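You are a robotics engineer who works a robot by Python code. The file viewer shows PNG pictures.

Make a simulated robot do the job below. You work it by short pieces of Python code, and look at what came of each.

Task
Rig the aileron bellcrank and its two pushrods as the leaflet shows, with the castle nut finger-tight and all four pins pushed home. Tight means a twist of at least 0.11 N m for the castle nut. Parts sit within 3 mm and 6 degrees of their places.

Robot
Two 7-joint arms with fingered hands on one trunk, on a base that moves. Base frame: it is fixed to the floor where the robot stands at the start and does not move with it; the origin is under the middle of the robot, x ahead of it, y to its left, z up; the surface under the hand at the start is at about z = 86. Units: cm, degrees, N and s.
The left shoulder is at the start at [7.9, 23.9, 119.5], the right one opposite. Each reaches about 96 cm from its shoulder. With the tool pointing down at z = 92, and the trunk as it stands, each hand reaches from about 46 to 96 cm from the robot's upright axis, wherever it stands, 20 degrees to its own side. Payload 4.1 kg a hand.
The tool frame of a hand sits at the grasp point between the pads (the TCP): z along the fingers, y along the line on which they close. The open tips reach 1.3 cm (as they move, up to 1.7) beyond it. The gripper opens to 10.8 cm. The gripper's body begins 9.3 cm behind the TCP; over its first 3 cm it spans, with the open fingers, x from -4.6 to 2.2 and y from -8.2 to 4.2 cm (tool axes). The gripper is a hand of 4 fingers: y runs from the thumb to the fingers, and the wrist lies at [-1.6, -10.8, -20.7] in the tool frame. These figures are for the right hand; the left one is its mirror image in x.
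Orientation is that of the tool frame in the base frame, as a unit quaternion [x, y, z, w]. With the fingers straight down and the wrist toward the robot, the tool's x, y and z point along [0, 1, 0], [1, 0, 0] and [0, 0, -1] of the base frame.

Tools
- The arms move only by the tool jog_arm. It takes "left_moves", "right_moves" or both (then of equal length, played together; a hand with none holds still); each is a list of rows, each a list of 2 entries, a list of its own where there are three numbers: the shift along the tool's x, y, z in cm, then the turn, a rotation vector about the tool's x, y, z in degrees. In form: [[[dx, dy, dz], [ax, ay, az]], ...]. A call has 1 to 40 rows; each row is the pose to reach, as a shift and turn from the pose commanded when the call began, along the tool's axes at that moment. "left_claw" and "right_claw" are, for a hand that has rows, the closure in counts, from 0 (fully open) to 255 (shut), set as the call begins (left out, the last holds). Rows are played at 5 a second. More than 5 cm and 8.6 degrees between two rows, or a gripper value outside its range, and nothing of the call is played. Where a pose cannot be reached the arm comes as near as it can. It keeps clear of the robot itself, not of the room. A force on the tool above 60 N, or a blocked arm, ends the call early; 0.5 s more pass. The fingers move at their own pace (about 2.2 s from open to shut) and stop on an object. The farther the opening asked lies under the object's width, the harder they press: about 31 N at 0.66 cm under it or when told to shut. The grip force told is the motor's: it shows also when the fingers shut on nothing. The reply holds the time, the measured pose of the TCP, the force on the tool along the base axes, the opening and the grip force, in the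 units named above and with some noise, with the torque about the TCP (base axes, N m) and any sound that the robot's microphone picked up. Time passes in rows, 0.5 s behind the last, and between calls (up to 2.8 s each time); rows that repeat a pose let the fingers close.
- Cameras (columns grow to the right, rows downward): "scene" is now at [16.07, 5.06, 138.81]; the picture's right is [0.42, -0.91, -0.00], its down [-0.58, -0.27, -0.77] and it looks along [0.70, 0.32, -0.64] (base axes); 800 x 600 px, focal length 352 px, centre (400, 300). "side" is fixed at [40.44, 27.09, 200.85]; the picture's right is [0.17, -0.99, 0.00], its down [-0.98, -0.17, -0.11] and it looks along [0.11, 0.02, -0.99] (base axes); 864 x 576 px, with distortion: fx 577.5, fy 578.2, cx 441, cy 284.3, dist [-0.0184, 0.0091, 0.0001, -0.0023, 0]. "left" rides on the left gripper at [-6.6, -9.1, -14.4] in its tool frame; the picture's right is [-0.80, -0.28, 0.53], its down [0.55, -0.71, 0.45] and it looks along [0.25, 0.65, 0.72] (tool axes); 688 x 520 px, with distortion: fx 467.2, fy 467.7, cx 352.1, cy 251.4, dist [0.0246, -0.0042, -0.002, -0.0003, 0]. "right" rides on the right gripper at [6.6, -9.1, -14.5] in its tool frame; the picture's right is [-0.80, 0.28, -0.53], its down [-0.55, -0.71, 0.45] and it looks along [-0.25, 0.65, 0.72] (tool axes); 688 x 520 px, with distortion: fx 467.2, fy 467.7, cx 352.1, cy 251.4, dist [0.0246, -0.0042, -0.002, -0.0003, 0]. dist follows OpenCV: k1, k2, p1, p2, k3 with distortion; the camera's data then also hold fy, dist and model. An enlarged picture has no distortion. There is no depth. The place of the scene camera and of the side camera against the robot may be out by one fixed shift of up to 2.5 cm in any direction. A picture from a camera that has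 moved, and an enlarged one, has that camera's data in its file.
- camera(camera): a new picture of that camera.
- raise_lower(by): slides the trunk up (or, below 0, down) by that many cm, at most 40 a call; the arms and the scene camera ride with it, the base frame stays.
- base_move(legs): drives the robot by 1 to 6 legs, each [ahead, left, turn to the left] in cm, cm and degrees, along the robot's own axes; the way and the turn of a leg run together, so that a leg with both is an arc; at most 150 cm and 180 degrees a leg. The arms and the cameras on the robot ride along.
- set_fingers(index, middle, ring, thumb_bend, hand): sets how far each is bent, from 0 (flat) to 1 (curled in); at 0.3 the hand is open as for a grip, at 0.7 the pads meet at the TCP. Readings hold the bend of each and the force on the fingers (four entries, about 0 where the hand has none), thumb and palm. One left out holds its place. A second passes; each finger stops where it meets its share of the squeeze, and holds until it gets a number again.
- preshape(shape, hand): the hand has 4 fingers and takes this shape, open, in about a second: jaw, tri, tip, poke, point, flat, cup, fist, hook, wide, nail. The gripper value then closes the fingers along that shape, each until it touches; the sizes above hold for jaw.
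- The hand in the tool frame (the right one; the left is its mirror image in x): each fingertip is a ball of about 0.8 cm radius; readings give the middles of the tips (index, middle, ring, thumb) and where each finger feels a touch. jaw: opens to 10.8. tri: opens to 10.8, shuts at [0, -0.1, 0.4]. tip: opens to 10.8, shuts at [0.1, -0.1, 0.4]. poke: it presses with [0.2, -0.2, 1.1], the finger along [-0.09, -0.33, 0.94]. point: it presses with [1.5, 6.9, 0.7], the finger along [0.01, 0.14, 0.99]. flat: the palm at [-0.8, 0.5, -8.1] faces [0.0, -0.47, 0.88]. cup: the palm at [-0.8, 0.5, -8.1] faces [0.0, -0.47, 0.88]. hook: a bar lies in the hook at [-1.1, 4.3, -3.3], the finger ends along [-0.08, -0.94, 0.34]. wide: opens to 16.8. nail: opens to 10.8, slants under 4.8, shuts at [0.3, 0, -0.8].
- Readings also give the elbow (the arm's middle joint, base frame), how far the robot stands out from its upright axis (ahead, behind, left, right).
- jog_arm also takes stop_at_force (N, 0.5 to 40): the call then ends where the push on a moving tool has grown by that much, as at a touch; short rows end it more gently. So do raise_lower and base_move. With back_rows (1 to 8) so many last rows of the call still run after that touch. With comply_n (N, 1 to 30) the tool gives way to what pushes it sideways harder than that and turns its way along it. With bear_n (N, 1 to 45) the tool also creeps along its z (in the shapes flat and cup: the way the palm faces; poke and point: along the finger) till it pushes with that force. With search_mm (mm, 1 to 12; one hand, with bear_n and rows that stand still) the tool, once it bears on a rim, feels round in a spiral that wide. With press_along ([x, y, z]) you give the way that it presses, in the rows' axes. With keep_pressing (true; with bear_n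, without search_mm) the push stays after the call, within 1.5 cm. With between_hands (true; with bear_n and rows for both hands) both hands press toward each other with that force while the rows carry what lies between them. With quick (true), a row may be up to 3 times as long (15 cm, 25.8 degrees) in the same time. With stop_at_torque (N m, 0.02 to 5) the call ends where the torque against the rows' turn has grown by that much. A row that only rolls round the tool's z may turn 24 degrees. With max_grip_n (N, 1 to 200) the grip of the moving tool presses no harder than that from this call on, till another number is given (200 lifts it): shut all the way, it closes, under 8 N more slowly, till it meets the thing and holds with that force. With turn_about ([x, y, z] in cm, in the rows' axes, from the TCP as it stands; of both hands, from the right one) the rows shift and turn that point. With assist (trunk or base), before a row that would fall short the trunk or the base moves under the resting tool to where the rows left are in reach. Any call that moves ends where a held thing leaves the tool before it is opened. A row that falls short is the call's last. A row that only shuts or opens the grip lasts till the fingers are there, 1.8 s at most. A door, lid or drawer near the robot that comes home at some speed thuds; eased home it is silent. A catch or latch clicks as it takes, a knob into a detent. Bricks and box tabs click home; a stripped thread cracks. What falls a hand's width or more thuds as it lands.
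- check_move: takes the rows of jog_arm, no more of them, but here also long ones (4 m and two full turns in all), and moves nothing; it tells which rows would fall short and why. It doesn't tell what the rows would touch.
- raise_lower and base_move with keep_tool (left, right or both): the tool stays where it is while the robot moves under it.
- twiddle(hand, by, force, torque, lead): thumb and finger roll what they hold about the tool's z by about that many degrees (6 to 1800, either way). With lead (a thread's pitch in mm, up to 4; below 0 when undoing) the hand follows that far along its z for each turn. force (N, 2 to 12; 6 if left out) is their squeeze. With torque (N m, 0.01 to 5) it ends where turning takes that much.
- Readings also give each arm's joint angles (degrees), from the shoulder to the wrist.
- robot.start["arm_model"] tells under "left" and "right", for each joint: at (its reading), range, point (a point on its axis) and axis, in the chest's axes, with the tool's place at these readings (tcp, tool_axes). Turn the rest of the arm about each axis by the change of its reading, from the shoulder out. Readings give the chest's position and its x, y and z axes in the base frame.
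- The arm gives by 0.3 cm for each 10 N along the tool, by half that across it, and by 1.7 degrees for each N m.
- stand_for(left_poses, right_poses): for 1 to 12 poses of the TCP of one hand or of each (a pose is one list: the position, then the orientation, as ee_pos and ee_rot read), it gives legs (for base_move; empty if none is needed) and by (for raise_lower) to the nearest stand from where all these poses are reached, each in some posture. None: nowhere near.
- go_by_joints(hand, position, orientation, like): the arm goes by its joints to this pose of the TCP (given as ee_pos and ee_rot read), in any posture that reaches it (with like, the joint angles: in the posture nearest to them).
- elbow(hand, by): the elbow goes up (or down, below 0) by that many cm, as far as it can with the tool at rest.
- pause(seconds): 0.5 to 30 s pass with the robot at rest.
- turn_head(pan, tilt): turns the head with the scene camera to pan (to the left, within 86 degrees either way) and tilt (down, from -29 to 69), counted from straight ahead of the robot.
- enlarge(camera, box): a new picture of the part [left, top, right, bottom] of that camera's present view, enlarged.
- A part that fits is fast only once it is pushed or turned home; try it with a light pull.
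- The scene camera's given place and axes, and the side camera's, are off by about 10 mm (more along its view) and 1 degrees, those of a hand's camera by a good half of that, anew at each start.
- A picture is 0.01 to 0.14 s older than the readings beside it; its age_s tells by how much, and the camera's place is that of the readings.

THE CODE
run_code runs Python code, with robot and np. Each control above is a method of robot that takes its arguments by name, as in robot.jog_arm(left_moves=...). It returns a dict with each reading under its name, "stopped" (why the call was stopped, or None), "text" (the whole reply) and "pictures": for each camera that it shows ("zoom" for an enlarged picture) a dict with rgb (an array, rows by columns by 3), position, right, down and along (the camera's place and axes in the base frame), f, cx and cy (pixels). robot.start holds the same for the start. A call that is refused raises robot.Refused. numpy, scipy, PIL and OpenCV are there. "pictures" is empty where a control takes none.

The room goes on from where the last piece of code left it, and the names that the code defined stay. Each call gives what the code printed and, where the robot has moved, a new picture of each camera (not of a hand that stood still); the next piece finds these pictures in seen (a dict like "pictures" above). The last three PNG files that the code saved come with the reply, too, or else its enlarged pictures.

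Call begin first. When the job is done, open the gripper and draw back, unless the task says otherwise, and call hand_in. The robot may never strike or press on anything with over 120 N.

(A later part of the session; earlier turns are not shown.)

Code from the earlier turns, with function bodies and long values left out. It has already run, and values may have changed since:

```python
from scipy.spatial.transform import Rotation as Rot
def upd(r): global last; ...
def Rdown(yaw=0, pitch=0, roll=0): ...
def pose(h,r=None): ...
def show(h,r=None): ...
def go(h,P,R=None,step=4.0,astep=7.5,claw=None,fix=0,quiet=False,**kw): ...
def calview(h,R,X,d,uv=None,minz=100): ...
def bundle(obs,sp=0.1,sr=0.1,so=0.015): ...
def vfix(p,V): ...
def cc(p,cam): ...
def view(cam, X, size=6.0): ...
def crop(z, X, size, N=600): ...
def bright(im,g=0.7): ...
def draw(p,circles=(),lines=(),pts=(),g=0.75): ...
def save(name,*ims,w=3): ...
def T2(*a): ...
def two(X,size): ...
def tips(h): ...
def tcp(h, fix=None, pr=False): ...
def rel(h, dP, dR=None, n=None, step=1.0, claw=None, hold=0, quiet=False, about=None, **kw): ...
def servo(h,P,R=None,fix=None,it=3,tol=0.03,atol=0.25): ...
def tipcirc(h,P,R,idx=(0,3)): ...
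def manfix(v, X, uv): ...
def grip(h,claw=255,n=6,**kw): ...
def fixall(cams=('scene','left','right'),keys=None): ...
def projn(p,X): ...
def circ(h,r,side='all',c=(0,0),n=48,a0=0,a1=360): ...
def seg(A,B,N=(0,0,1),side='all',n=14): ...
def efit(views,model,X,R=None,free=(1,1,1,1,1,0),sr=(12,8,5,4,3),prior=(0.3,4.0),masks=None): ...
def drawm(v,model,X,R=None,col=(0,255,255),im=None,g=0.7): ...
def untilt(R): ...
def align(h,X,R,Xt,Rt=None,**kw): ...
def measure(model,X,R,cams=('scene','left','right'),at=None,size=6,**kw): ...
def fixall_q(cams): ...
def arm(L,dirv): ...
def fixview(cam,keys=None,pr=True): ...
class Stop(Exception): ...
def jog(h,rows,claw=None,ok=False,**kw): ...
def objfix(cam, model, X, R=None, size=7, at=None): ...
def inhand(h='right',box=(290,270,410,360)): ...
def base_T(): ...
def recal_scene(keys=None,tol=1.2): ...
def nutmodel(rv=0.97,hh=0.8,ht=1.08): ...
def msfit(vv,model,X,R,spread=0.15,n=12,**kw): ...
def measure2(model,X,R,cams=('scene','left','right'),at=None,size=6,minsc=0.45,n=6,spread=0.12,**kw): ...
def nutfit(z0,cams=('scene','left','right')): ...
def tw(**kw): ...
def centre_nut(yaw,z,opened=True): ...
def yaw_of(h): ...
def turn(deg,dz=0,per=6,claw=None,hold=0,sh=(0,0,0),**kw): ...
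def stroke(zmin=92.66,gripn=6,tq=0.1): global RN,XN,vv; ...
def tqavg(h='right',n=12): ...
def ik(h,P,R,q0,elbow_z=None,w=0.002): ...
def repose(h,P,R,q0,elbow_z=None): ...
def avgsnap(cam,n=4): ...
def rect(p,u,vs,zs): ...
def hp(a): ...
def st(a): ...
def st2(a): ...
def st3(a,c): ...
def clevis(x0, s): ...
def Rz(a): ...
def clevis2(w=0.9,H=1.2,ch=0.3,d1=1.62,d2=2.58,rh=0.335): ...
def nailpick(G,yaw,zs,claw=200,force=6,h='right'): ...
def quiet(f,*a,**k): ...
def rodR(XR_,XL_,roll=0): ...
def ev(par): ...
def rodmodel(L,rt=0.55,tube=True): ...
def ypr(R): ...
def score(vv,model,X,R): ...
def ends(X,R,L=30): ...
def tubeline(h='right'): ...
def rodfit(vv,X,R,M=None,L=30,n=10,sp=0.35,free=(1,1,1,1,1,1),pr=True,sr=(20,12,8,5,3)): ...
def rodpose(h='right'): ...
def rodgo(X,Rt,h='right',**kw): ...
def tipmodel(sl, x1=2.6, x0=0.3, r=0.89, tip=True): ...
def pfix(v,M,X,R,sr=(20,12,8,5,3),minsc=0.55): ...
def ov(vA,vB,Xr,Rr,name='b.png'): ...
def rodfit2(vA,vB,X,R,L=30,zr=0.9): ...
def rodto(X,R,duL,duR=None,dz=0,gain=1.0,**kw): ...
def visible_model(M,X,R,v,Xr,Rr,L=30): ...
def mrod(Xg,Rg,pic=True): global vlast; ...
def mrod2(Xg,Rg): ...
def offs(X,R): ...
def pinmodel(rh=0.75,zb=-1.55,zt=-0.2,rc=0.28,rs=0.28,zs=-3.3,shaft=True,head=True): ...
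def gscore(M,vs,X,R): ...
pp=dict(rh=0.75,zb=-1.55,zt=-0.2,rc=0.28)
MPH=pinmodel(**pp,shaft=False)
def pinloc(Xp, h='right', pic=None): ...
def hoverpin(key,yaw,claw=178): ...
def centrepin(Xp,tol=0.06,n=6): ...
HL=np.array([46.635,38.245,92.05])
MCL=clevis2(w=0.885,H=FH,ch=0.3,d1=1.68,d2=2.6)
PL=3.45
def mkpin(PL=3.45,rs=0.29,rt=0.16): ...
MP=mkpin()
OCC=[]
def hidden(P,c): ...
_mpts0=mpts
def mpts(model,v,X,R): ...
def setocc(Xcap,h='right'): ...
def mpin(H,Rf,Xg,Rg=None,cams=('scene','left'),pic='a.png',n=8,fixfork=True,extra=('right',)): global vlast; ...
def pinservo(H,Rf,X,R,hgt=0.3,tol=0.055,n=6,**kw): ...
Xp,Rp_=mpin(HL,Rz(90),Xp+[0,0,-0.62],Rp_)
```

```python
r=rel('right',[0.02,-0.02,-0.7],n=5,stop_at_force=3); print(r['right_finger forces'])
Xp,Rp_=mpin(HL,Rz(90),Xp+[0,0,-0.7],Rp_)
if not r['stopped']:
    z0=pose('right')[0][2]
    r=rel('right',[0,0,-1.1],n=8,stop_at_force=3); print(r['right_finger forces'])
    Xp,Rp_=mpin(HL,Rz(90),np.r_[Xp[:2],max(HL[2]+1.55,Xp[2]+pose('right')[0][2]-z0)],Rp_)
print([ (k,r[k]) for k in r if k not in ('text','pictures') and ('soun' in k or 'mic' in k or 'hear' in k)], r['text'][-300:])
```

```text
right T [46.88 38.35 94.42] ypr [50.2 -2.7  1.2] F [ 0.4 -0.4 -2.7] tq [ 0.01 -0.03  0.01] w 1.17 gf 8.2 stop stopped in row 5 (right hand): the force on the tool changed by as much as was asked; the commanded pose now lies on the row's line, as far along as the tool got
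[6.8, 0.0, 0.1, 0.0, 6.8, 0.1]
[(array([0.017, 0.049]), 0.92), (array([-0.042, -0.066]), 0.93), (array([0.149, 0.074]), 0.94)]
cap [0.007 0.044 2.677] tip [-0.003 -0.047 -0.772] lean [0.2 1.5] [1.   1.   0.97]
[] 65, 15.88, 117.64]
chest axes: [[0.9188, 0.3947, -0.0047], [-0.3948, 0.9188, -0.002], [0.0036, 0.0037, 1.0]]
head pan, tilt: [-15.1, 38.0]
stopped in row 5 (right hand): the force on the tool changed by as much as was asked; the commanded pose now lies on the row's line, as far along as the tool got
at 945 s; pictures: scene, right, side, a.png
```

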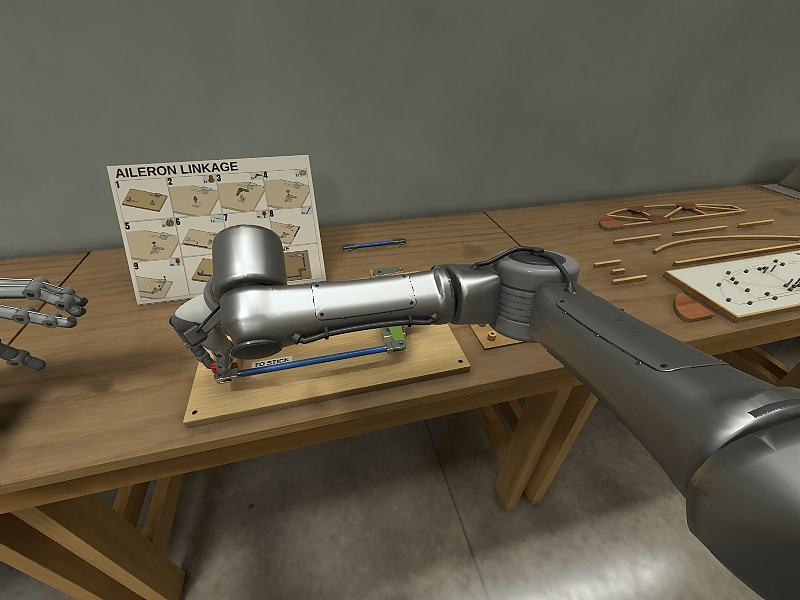

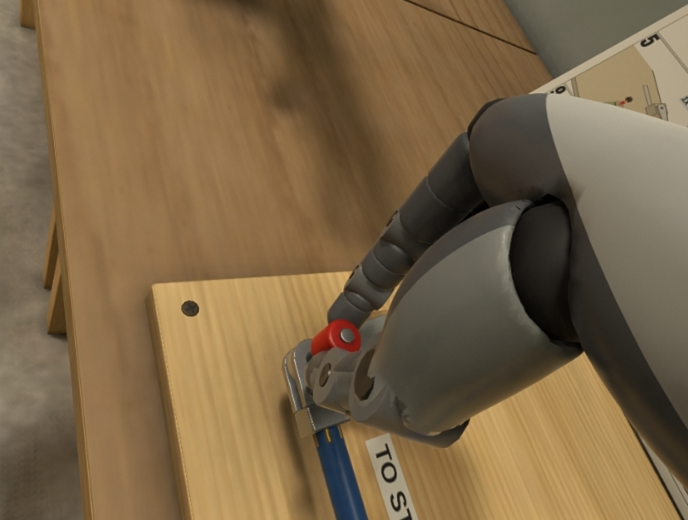

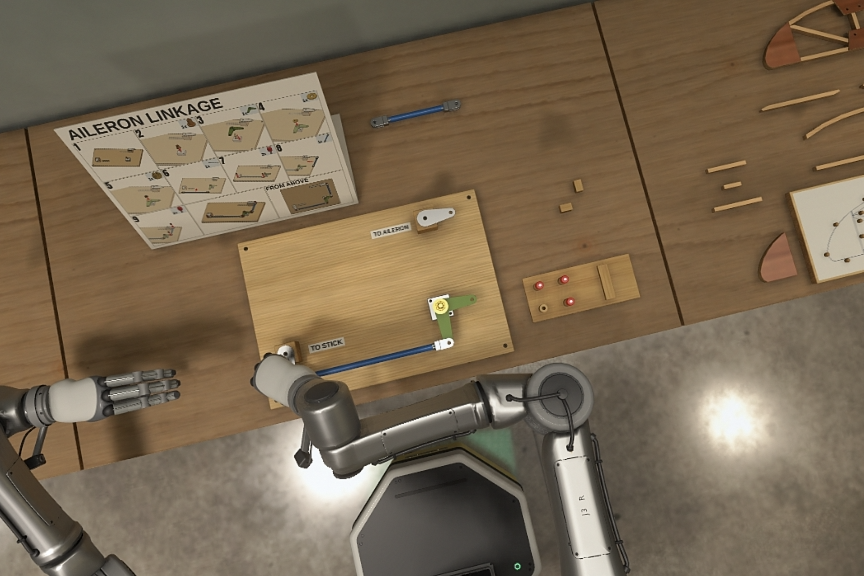

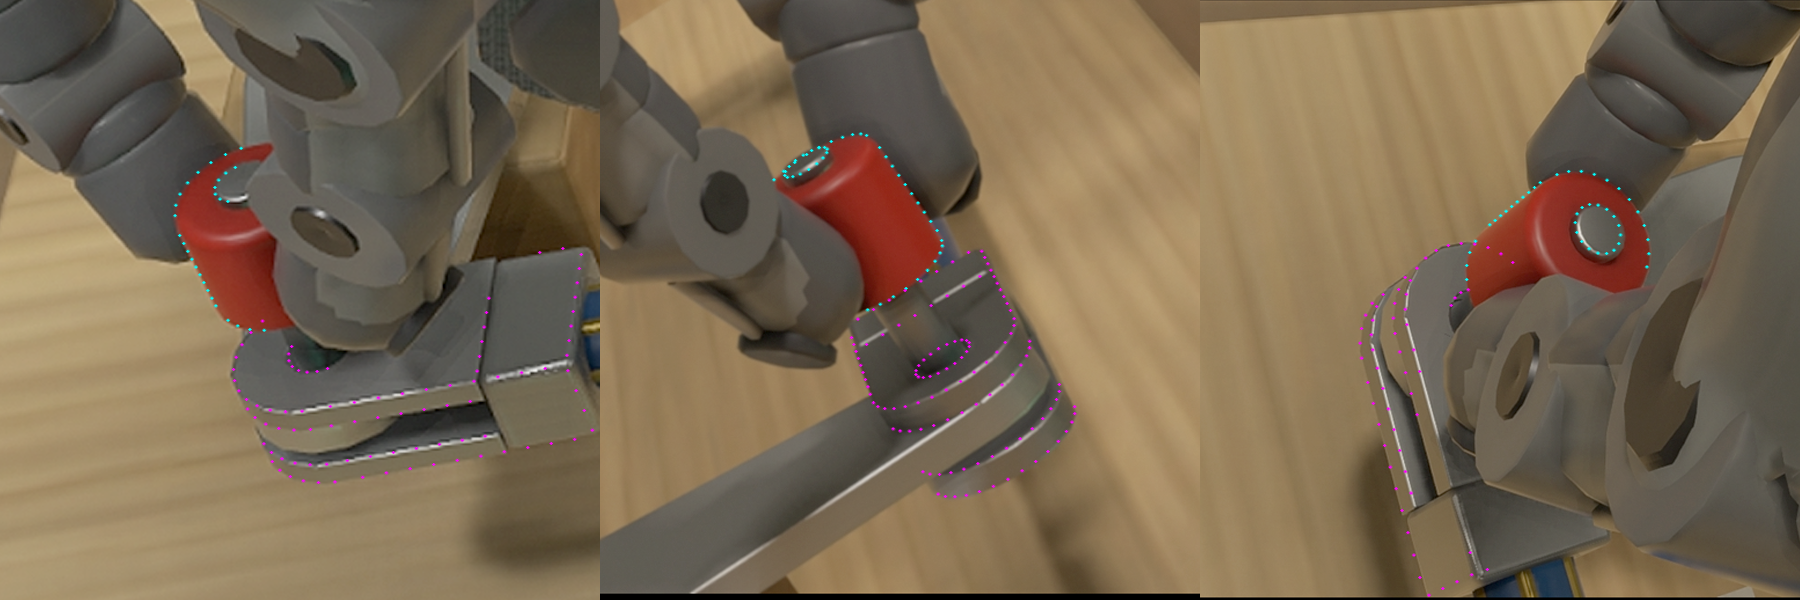

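```python
grip('right',255,3,max_grip_n=13)
z0=pose('right')[0][2]
r=rel('right',[0,0,-1.35],n=12,stop_at_force=9); print(r['right_finger forces'],r['text'][-250:])
Xp,Rp_=mpin(HL,Rz(90),np.r_[Xp[:2],max(HL[2]+1.55,Xp[2]+pose('right')[0][2]-z0)],Rp_)
```

```text
right T [46.89 38.36 94.42] ypr [50.2 -2.7  1.2] F [ 0.1 -0.2 -2.8] tq [-0.03 -0.01 -0.02] w 1.17 gf 13.2 stop None
   tips [[0.06, 0.98, 0.4], [0.07, -1.54, 0.34]] [11.0, 0.0, 0.1, 0.0, 11.2, 0.1]
right T [46.84 38.26 93.68] ypr [50.2 -2.7  1.2] F [-1.1 -2.7  1.7] tq [-0.04  0.02  0.  ] w 1.14 gf 12.7 stop stopped in row 12 (right hand): the force on the tool changed by as much as was asked; the commanded pose now lies on the row's line, as far along as the tool got
[10.3, 0.1, 0.0, 0.1, 12.9, 0.0] 0042], [-0.3948, 0.9188, -0.0016], [0.0033, 0.0032, 1.0]]
head pan, tilt: [-15.1, 38.0]
stopped in row 12 (right hand): the force on the tool changed by as much as was asked; the commanded pose now lies on the row's line, as far along as the tool got
[(array([ 0.015, -0.044]), 0.82), (array([-0.032, -0.069]), 0.95), (array([ 0.029, -0.016]), 0.98)]
cap [0.048 0.155 2.115] tip [-0.013  0.047 -1.332] lean [1.  1.8] [1.  1.  0.5]
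at 949 s; pictures: scene, right, side, a.png
```

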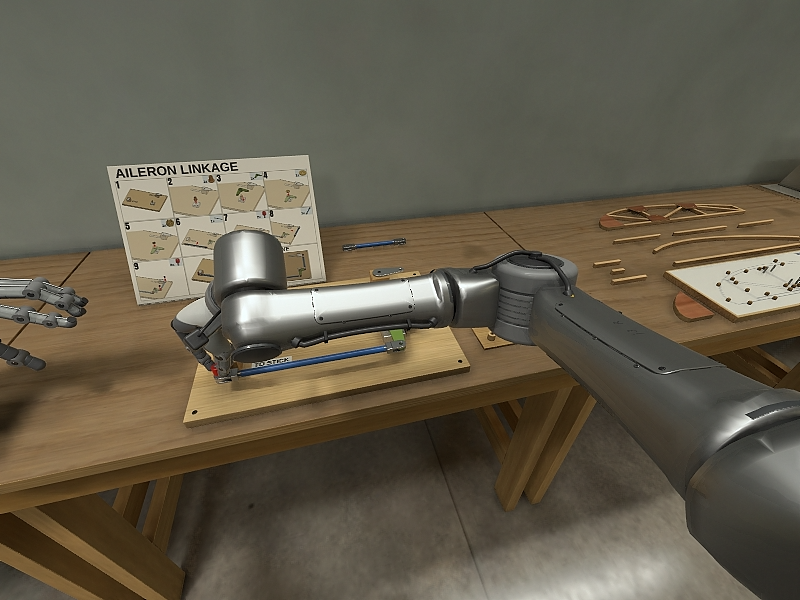

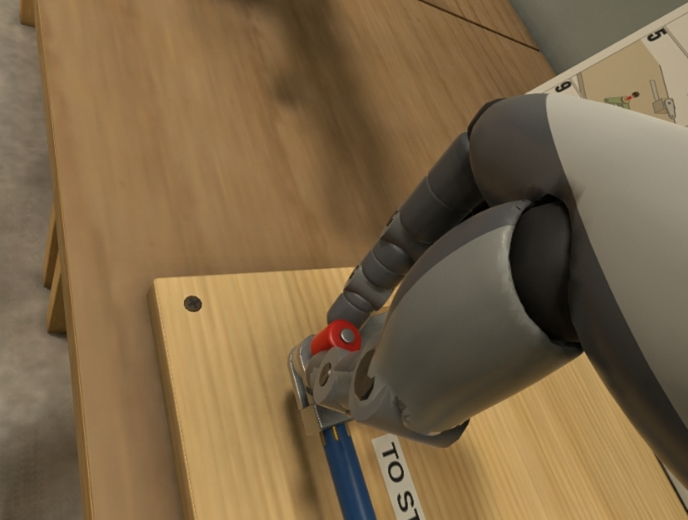

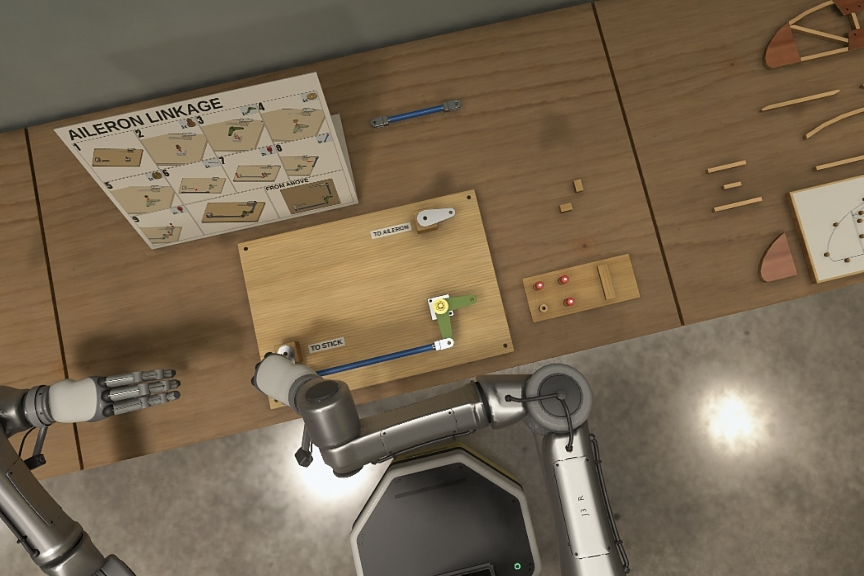

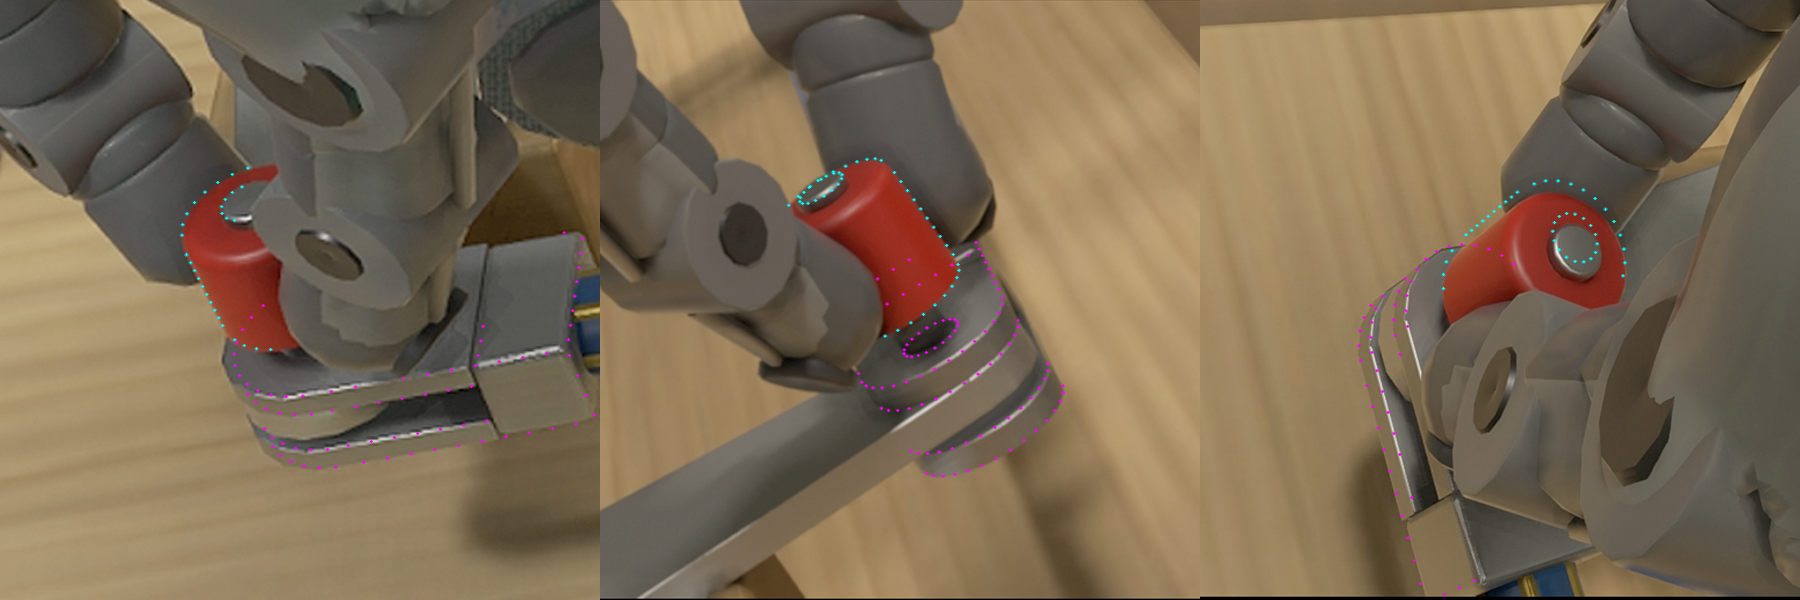

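```python
rel('right',[-0.05,-0.12,0.0],n=1)
grip('right',178,4)
rel('right',[0,0,5.0],step=1.0)
upd(robot.preshape(shape='poke',hand='right')); show('right'); print(tips('right').tolist())
def mpin0(H,Rf,Xg,cams=('scene','left'),pic='a.png',extra=()):
    vv=[view(c,H+[0,0,0.6],6.5) for c in tuple(cams)+tuple(extra)]
    try:
        OCC[:]=[(Xg-[0,0,.6],Xg-[0,0,1.0],0.95)]
        for v in vv: pfix(v,MCL,H,Rf,sr=(25,15,8,5,3) if v['cam']=='right' else (12,8,5,3),minsc=0.6)
        OCC.clear()
        X,R=quiet(msfit,vv[:len(cams)],MPH,Xg,np.eye(3),n=8,spread=0.25,free=(1,1,1,1,1,0),sr=(15,10,6,4,3))
        print([v.get('fix') for v in vv],'cap',(X-H).round(3),'gap',round((X-H)[2]-1.55,3),'lean',np.degrees(R[:2,2]).round(1),np.round(score(vv,MPH,X,R),2))
        if pic: save(pic,*[drawm(v,MCL,H,Rf,(255,0,255),drawm(v,MPH,X,R)) for v in vv])
    finally: OCC.clear()
    global vlast; vlast=vv
    return X,R
Xp,Rp_=mpin0(HL,Rz(90),HL+[0,0,2.1],extra=('right',))
```

```text
right T [46.74 38.25 93.77] ypr [50.1 -2.8  1.2] F [ 0.9 -0.3  2.3] tq [-0.02  0.01 -0.04] w 1.09 gf 13.1 stop None
right T [46.77 38.1  93.69] ypr [50.2 -2.7  1.2] F [0.2 0.5 0.5] tq [0.03 0.01 0.02] w 3.14 gf 0.1 stop None
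   tips [[0.03, 2.42, 0.38], [-0.24, -2.43, 0.28]] [0.0, 0.0, 0.0, 0.1, 0.1, 0.0]
right T [46.97 38.04 98.66] ypr [50.2 -2.7  1.2] F [0.1 0.4 0. ] tq [-0.02  0.01  0.04] w 3.14 gf 0.0 stop None
right T [46.97 38.03 98.66] ypr [50.1 -2.8  1.2] F [-0.5 -0.7 -0.4] tq [ 0.01 -0.   -0.03] w 0.0 gf 0.1 stop None
[[0.17, 0.45, 0.54], [-0.98, -0.4, -4.72], [-2.73, -0.7, -5.27], [0.72, 0.03, -4.2]]
[(array([0.01 , 0.048]), 0.92), (array([-0.012, -0.008]), 0.91), (array([ 0.098, -0.042]), 0.95)] cap [ 0.014 -0.008  2.072] gap 0.522 lean [0.2 0.4] [1.   0.99 1.  ]
at 954 s; pictures: scene, right, side, a.png
```

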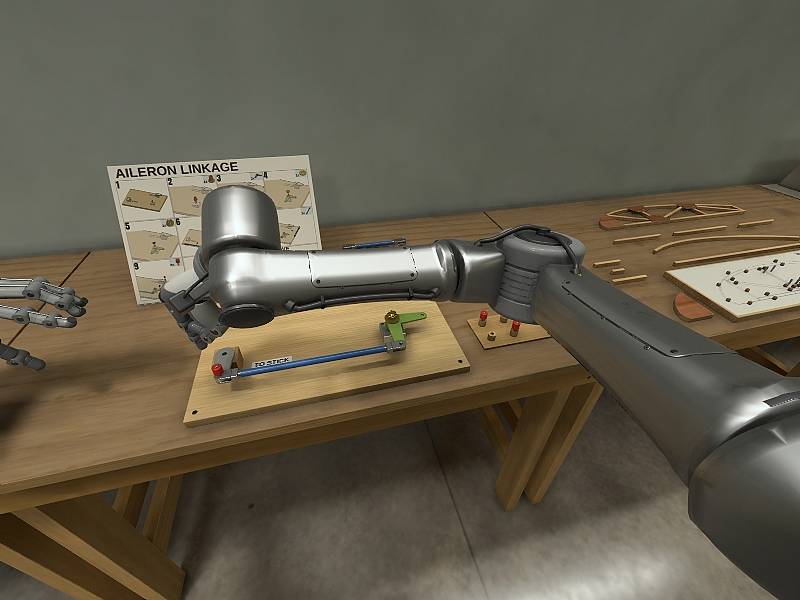

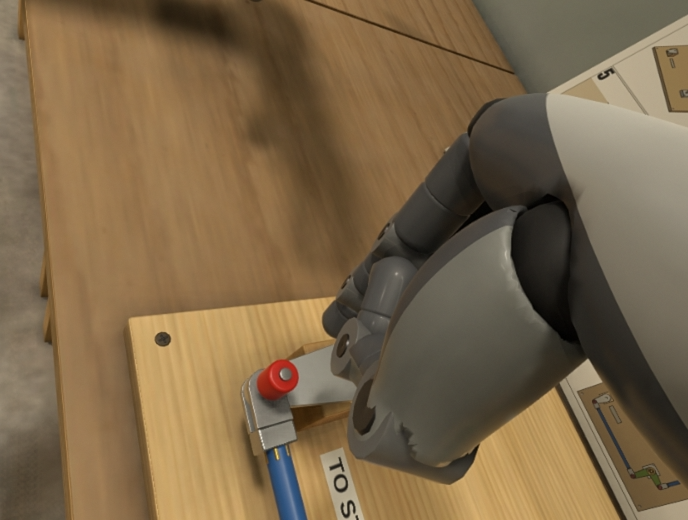

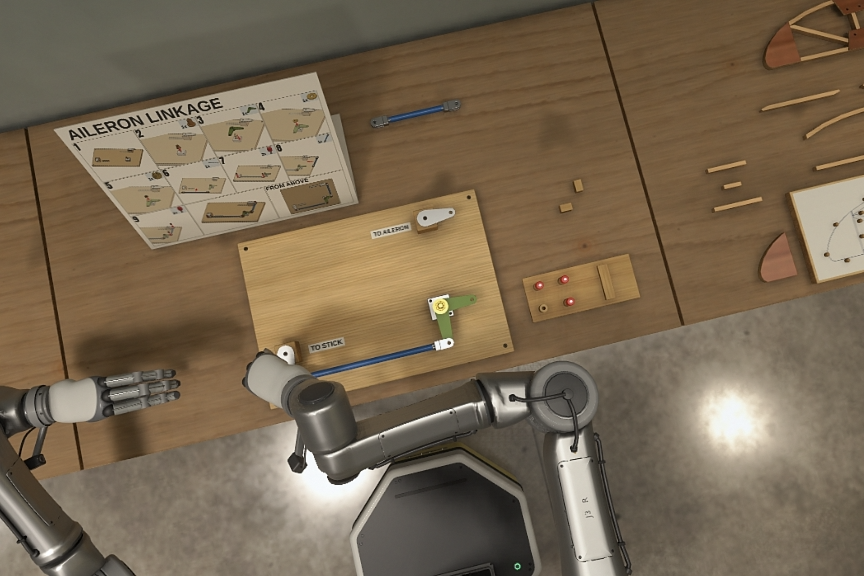

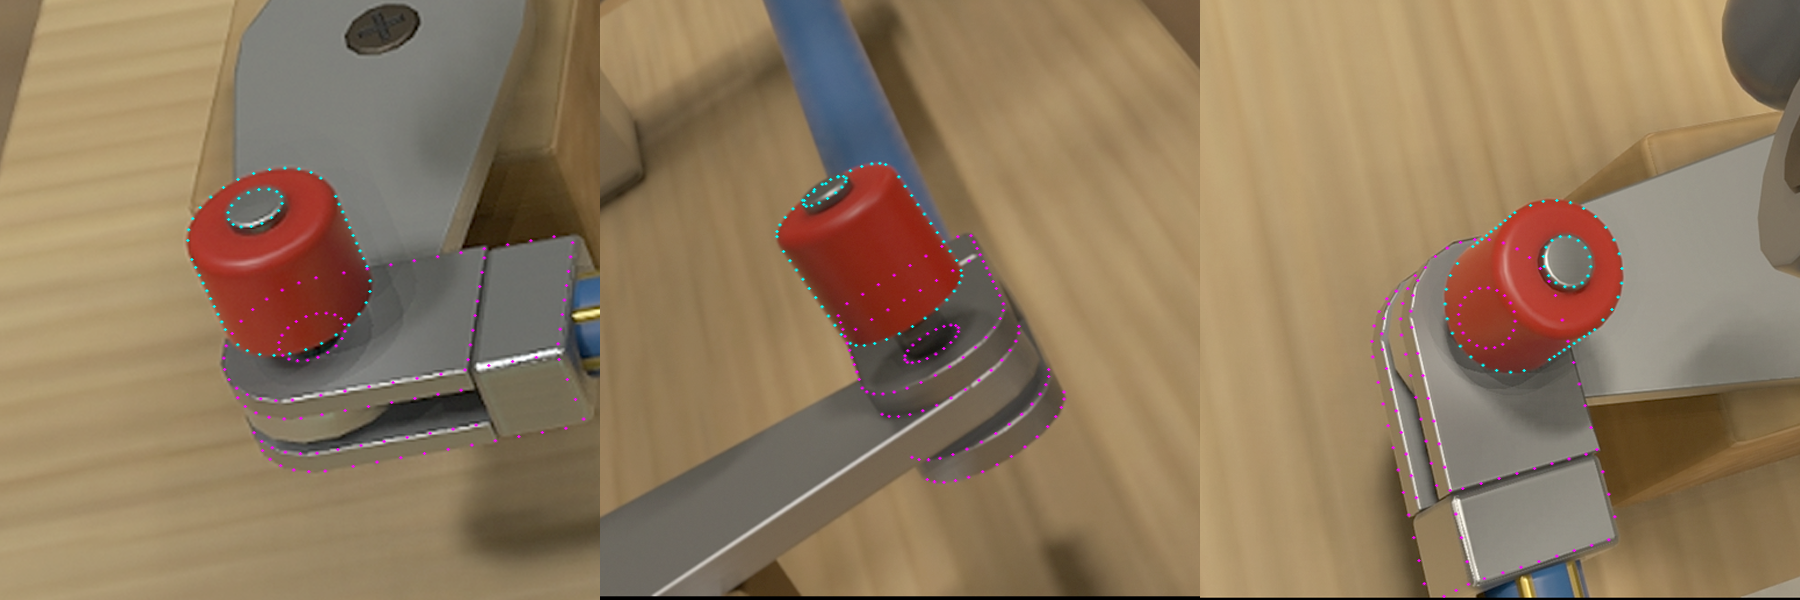

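```python
PB=np.array([0.17,0.58,0.54])
Rg=Rdown(50,-14)
go('right',Xp+[0,0,0.7+0.7]-Rg@PB,Rg,step=0.8,astep=4)
vv=[view(c,Xp+[0,0,0.6],6.5) for c in ['scene','left','right']]
P,R=pose('right')
save('a.png',*[draw(v,pts=[P+R@PB,Xp]) for v in vv])
```

```text
right T [46.17 37.72 95.82] ypr [ 49.8 -14.2  -0.1] F [-0.7  0.4  0.3] tq [ 0.01 -0.04  0.02] w 0.0 gf 0.1 stop None
at 956 s; pictures: scene, right, side, a.png
```

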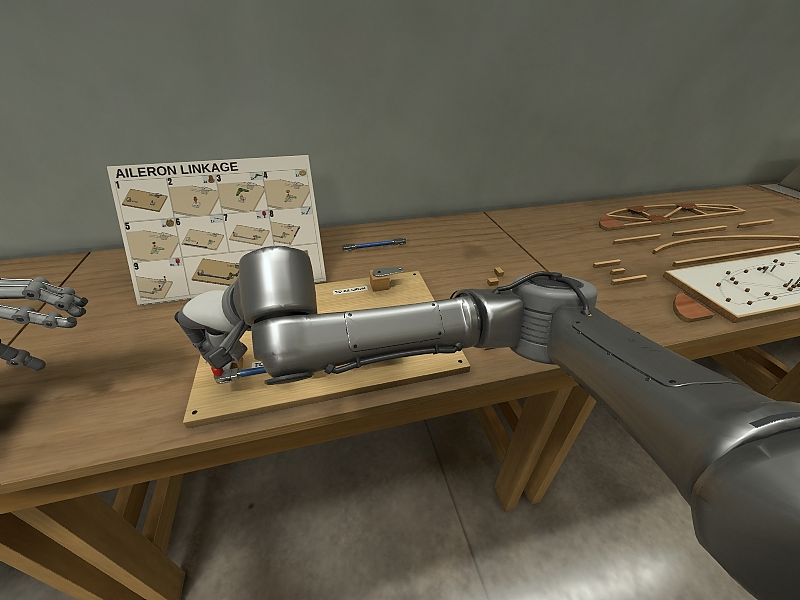

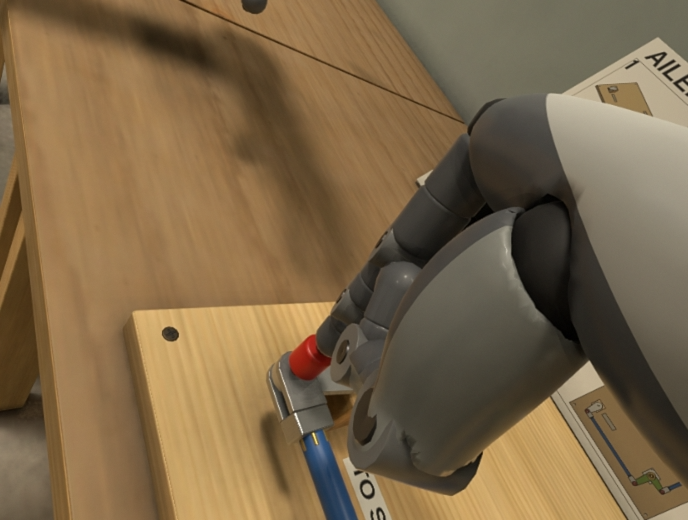

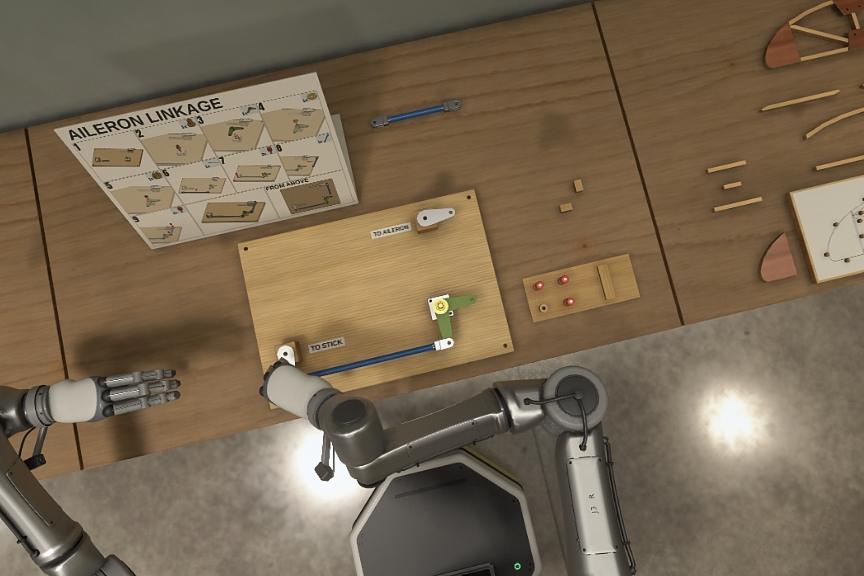

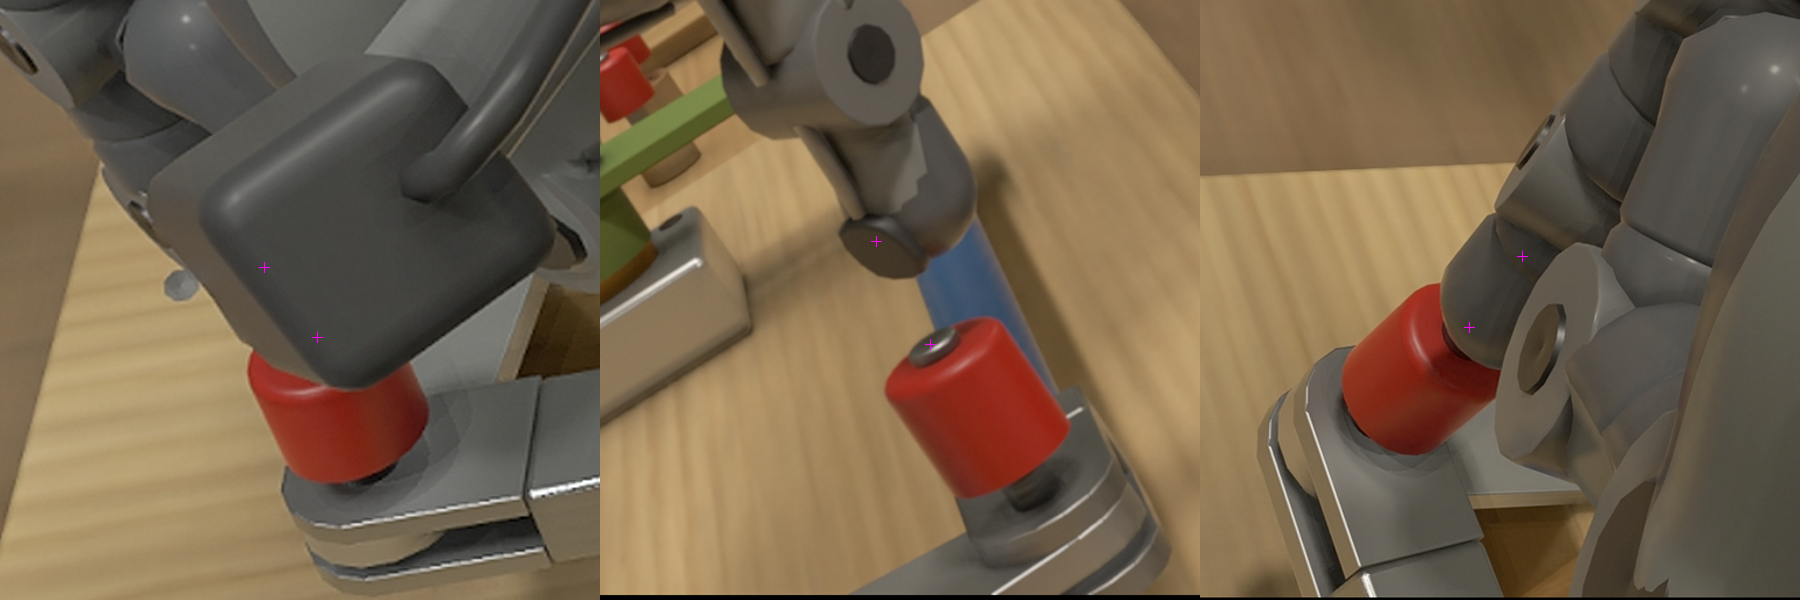

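```python
Bc=T2(vv[1],(313,195),vv[2],(305,306)); Cc=T2(vv[1],(334,345),vv[2],(265,328))
print(Bc-Xp,Bc-Cc,R.T@(Bc-P),tips('right')[0])
```

```text
[45.917 37.796 95.501] [0.011 0.011]
[46.619 38.246 94.095] [0.008 0.008]
[-0.733 -0.44   1.379] [-0.702 -0.449  1.405] [ 0.243 -0.183  0.283] [ 0.3  -0.15  0.33]
at 956 s; pictures: none, as the robot has not moved
```

```python
PB=np.array([0.26,-0.17,0.3])
Rg=Rdown(55,-28)
go('right',Xp+[0,0,0.7+0.7]+Rz(55)@[0.1,0,0]-Rg@PB,Rg,step=0.8,astep=4)
vv=[view(c,Xp+[0,0,0.6],6.5) for c in ['scene','left','right']]
P,R=pose('right'); print(P+R@PB-Xp)
save('a.png',*[draw(v,pts=[P+R@PB,Xp]) for v in vv])
```

```text
right T [46.99 38.16 95.86] ypr [ 54.9 -27.9   0. ] F [-0.6  0.2  0.2] tq [-0.02  0.03 -0.03] w 0.0 gf 0.2 stop None
[0.127 0.066 1.394]
at 957 s; pictures: scene, right, side, a.png
```

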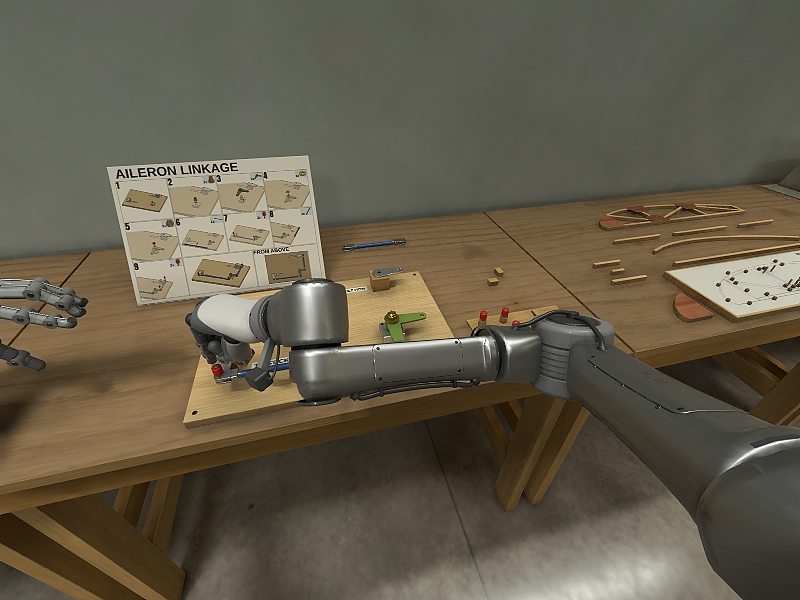

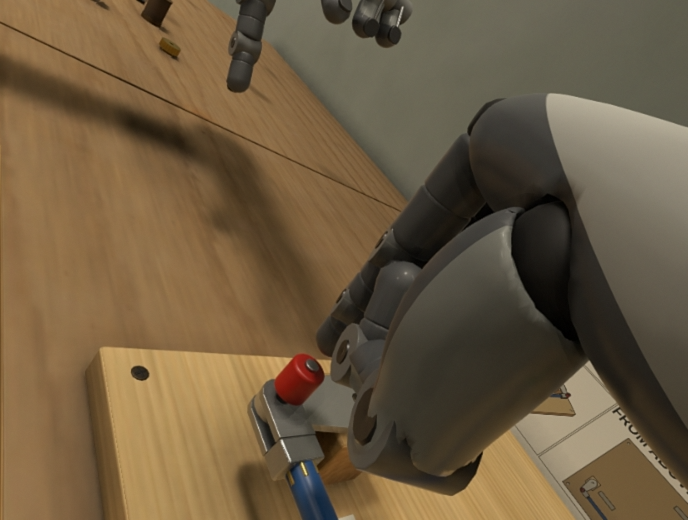

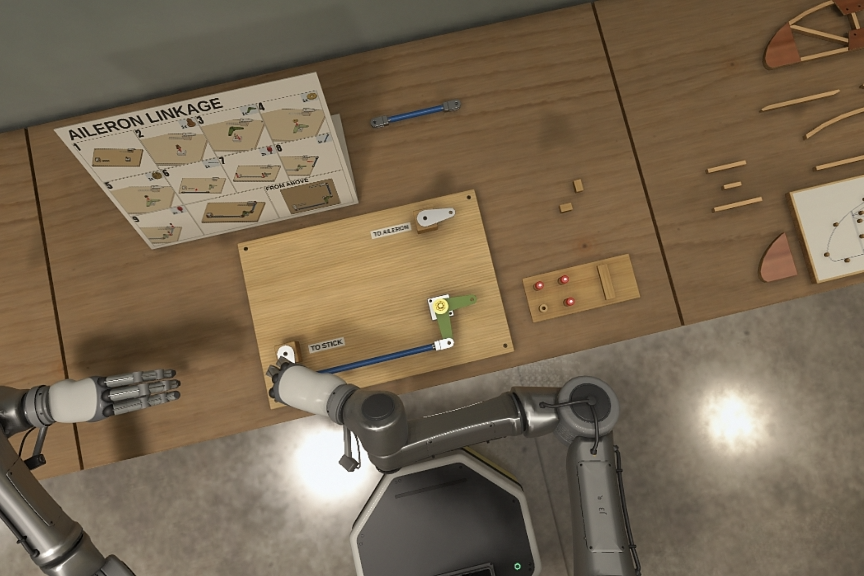

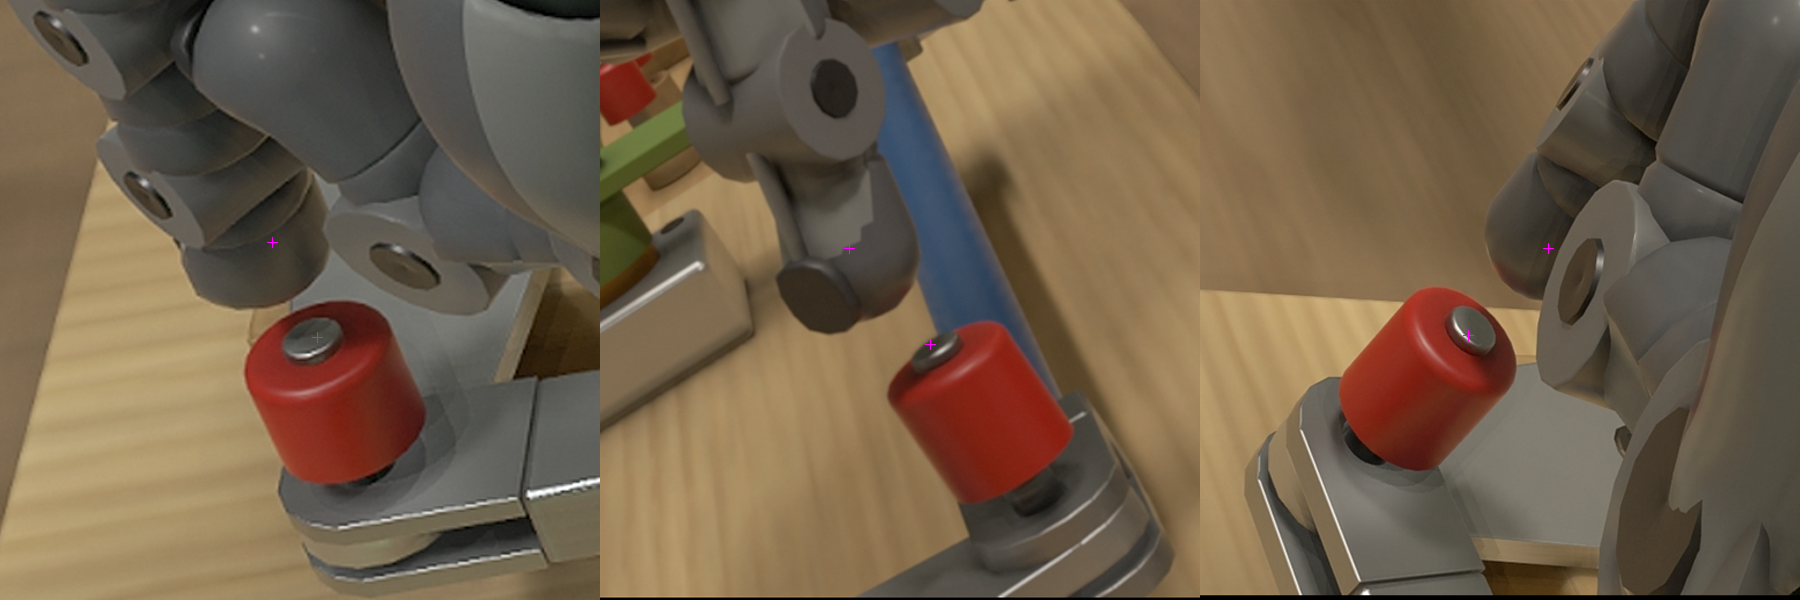

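```python
r=rel('right',[-0.06,-0.05,-2.0],n=16,stop_at_force=15); print(r['right_finger forces'],tips('right')[0],r['text'][-330:])
v1=[view(c,Xp,6.5) for c in ['scene','left','right']]
rel('right',[0,0,2.5],step=0.8)
Xp,Rp_=mpin0(HL,Rz(90),HL+[0,0,1.6],extra=('right',),pic='b.png')
save('a.png',*v1)
```

```text
SOUND heard snap
right T [46.9  38.09 94.43] ypr [ 55.1 -28.   -0. ] F [-0.2  0.2  7.3] tq [ 0.02 -0.01  0.02] w 0.0 gf 0.0 stop None
[7.9, 0.0, 0.0, 0.0, 0.0, 0.1] [0.19 0.11 0.46]  the tool's z of: [100.0, -160.0]
trunk travel left (down, up): [-68.4, 25.6]
robot x, y, heading: [-20.15, 15.59, 23.5]
stands out: [69.0, 28.9, 62.7, 39.0]
chest position: [-19.85, 15.66, 117.76]
chest axes: [[0.9188, 0.3948, -0.0036], [-0.3948, 0.9188, -0.0014], [0.0027, 0.0027, 1.0]]
head pan, tilt: [-15.1, 38.0]
heard: snap
right T [46.78 38.11 96.55] ypr [ 54.8 -27.8  -0.1] F [-0.3  0.6  0.5] tq [-0.01  0.03  0.01] w 0.0 gf 0.1 stop None
[(array([0.028, 0.053]), 0.9), (array([-0.016,  0.005]), 0.93), (array([0.179, 0.18 ]), 0.89)] cap [0.01  0.025 1.657] gap 0.107 lean [0.4 1.4] [1.   1.   0.94]
at 962 s; pictures: scene, right, side, b.png, a.png
```

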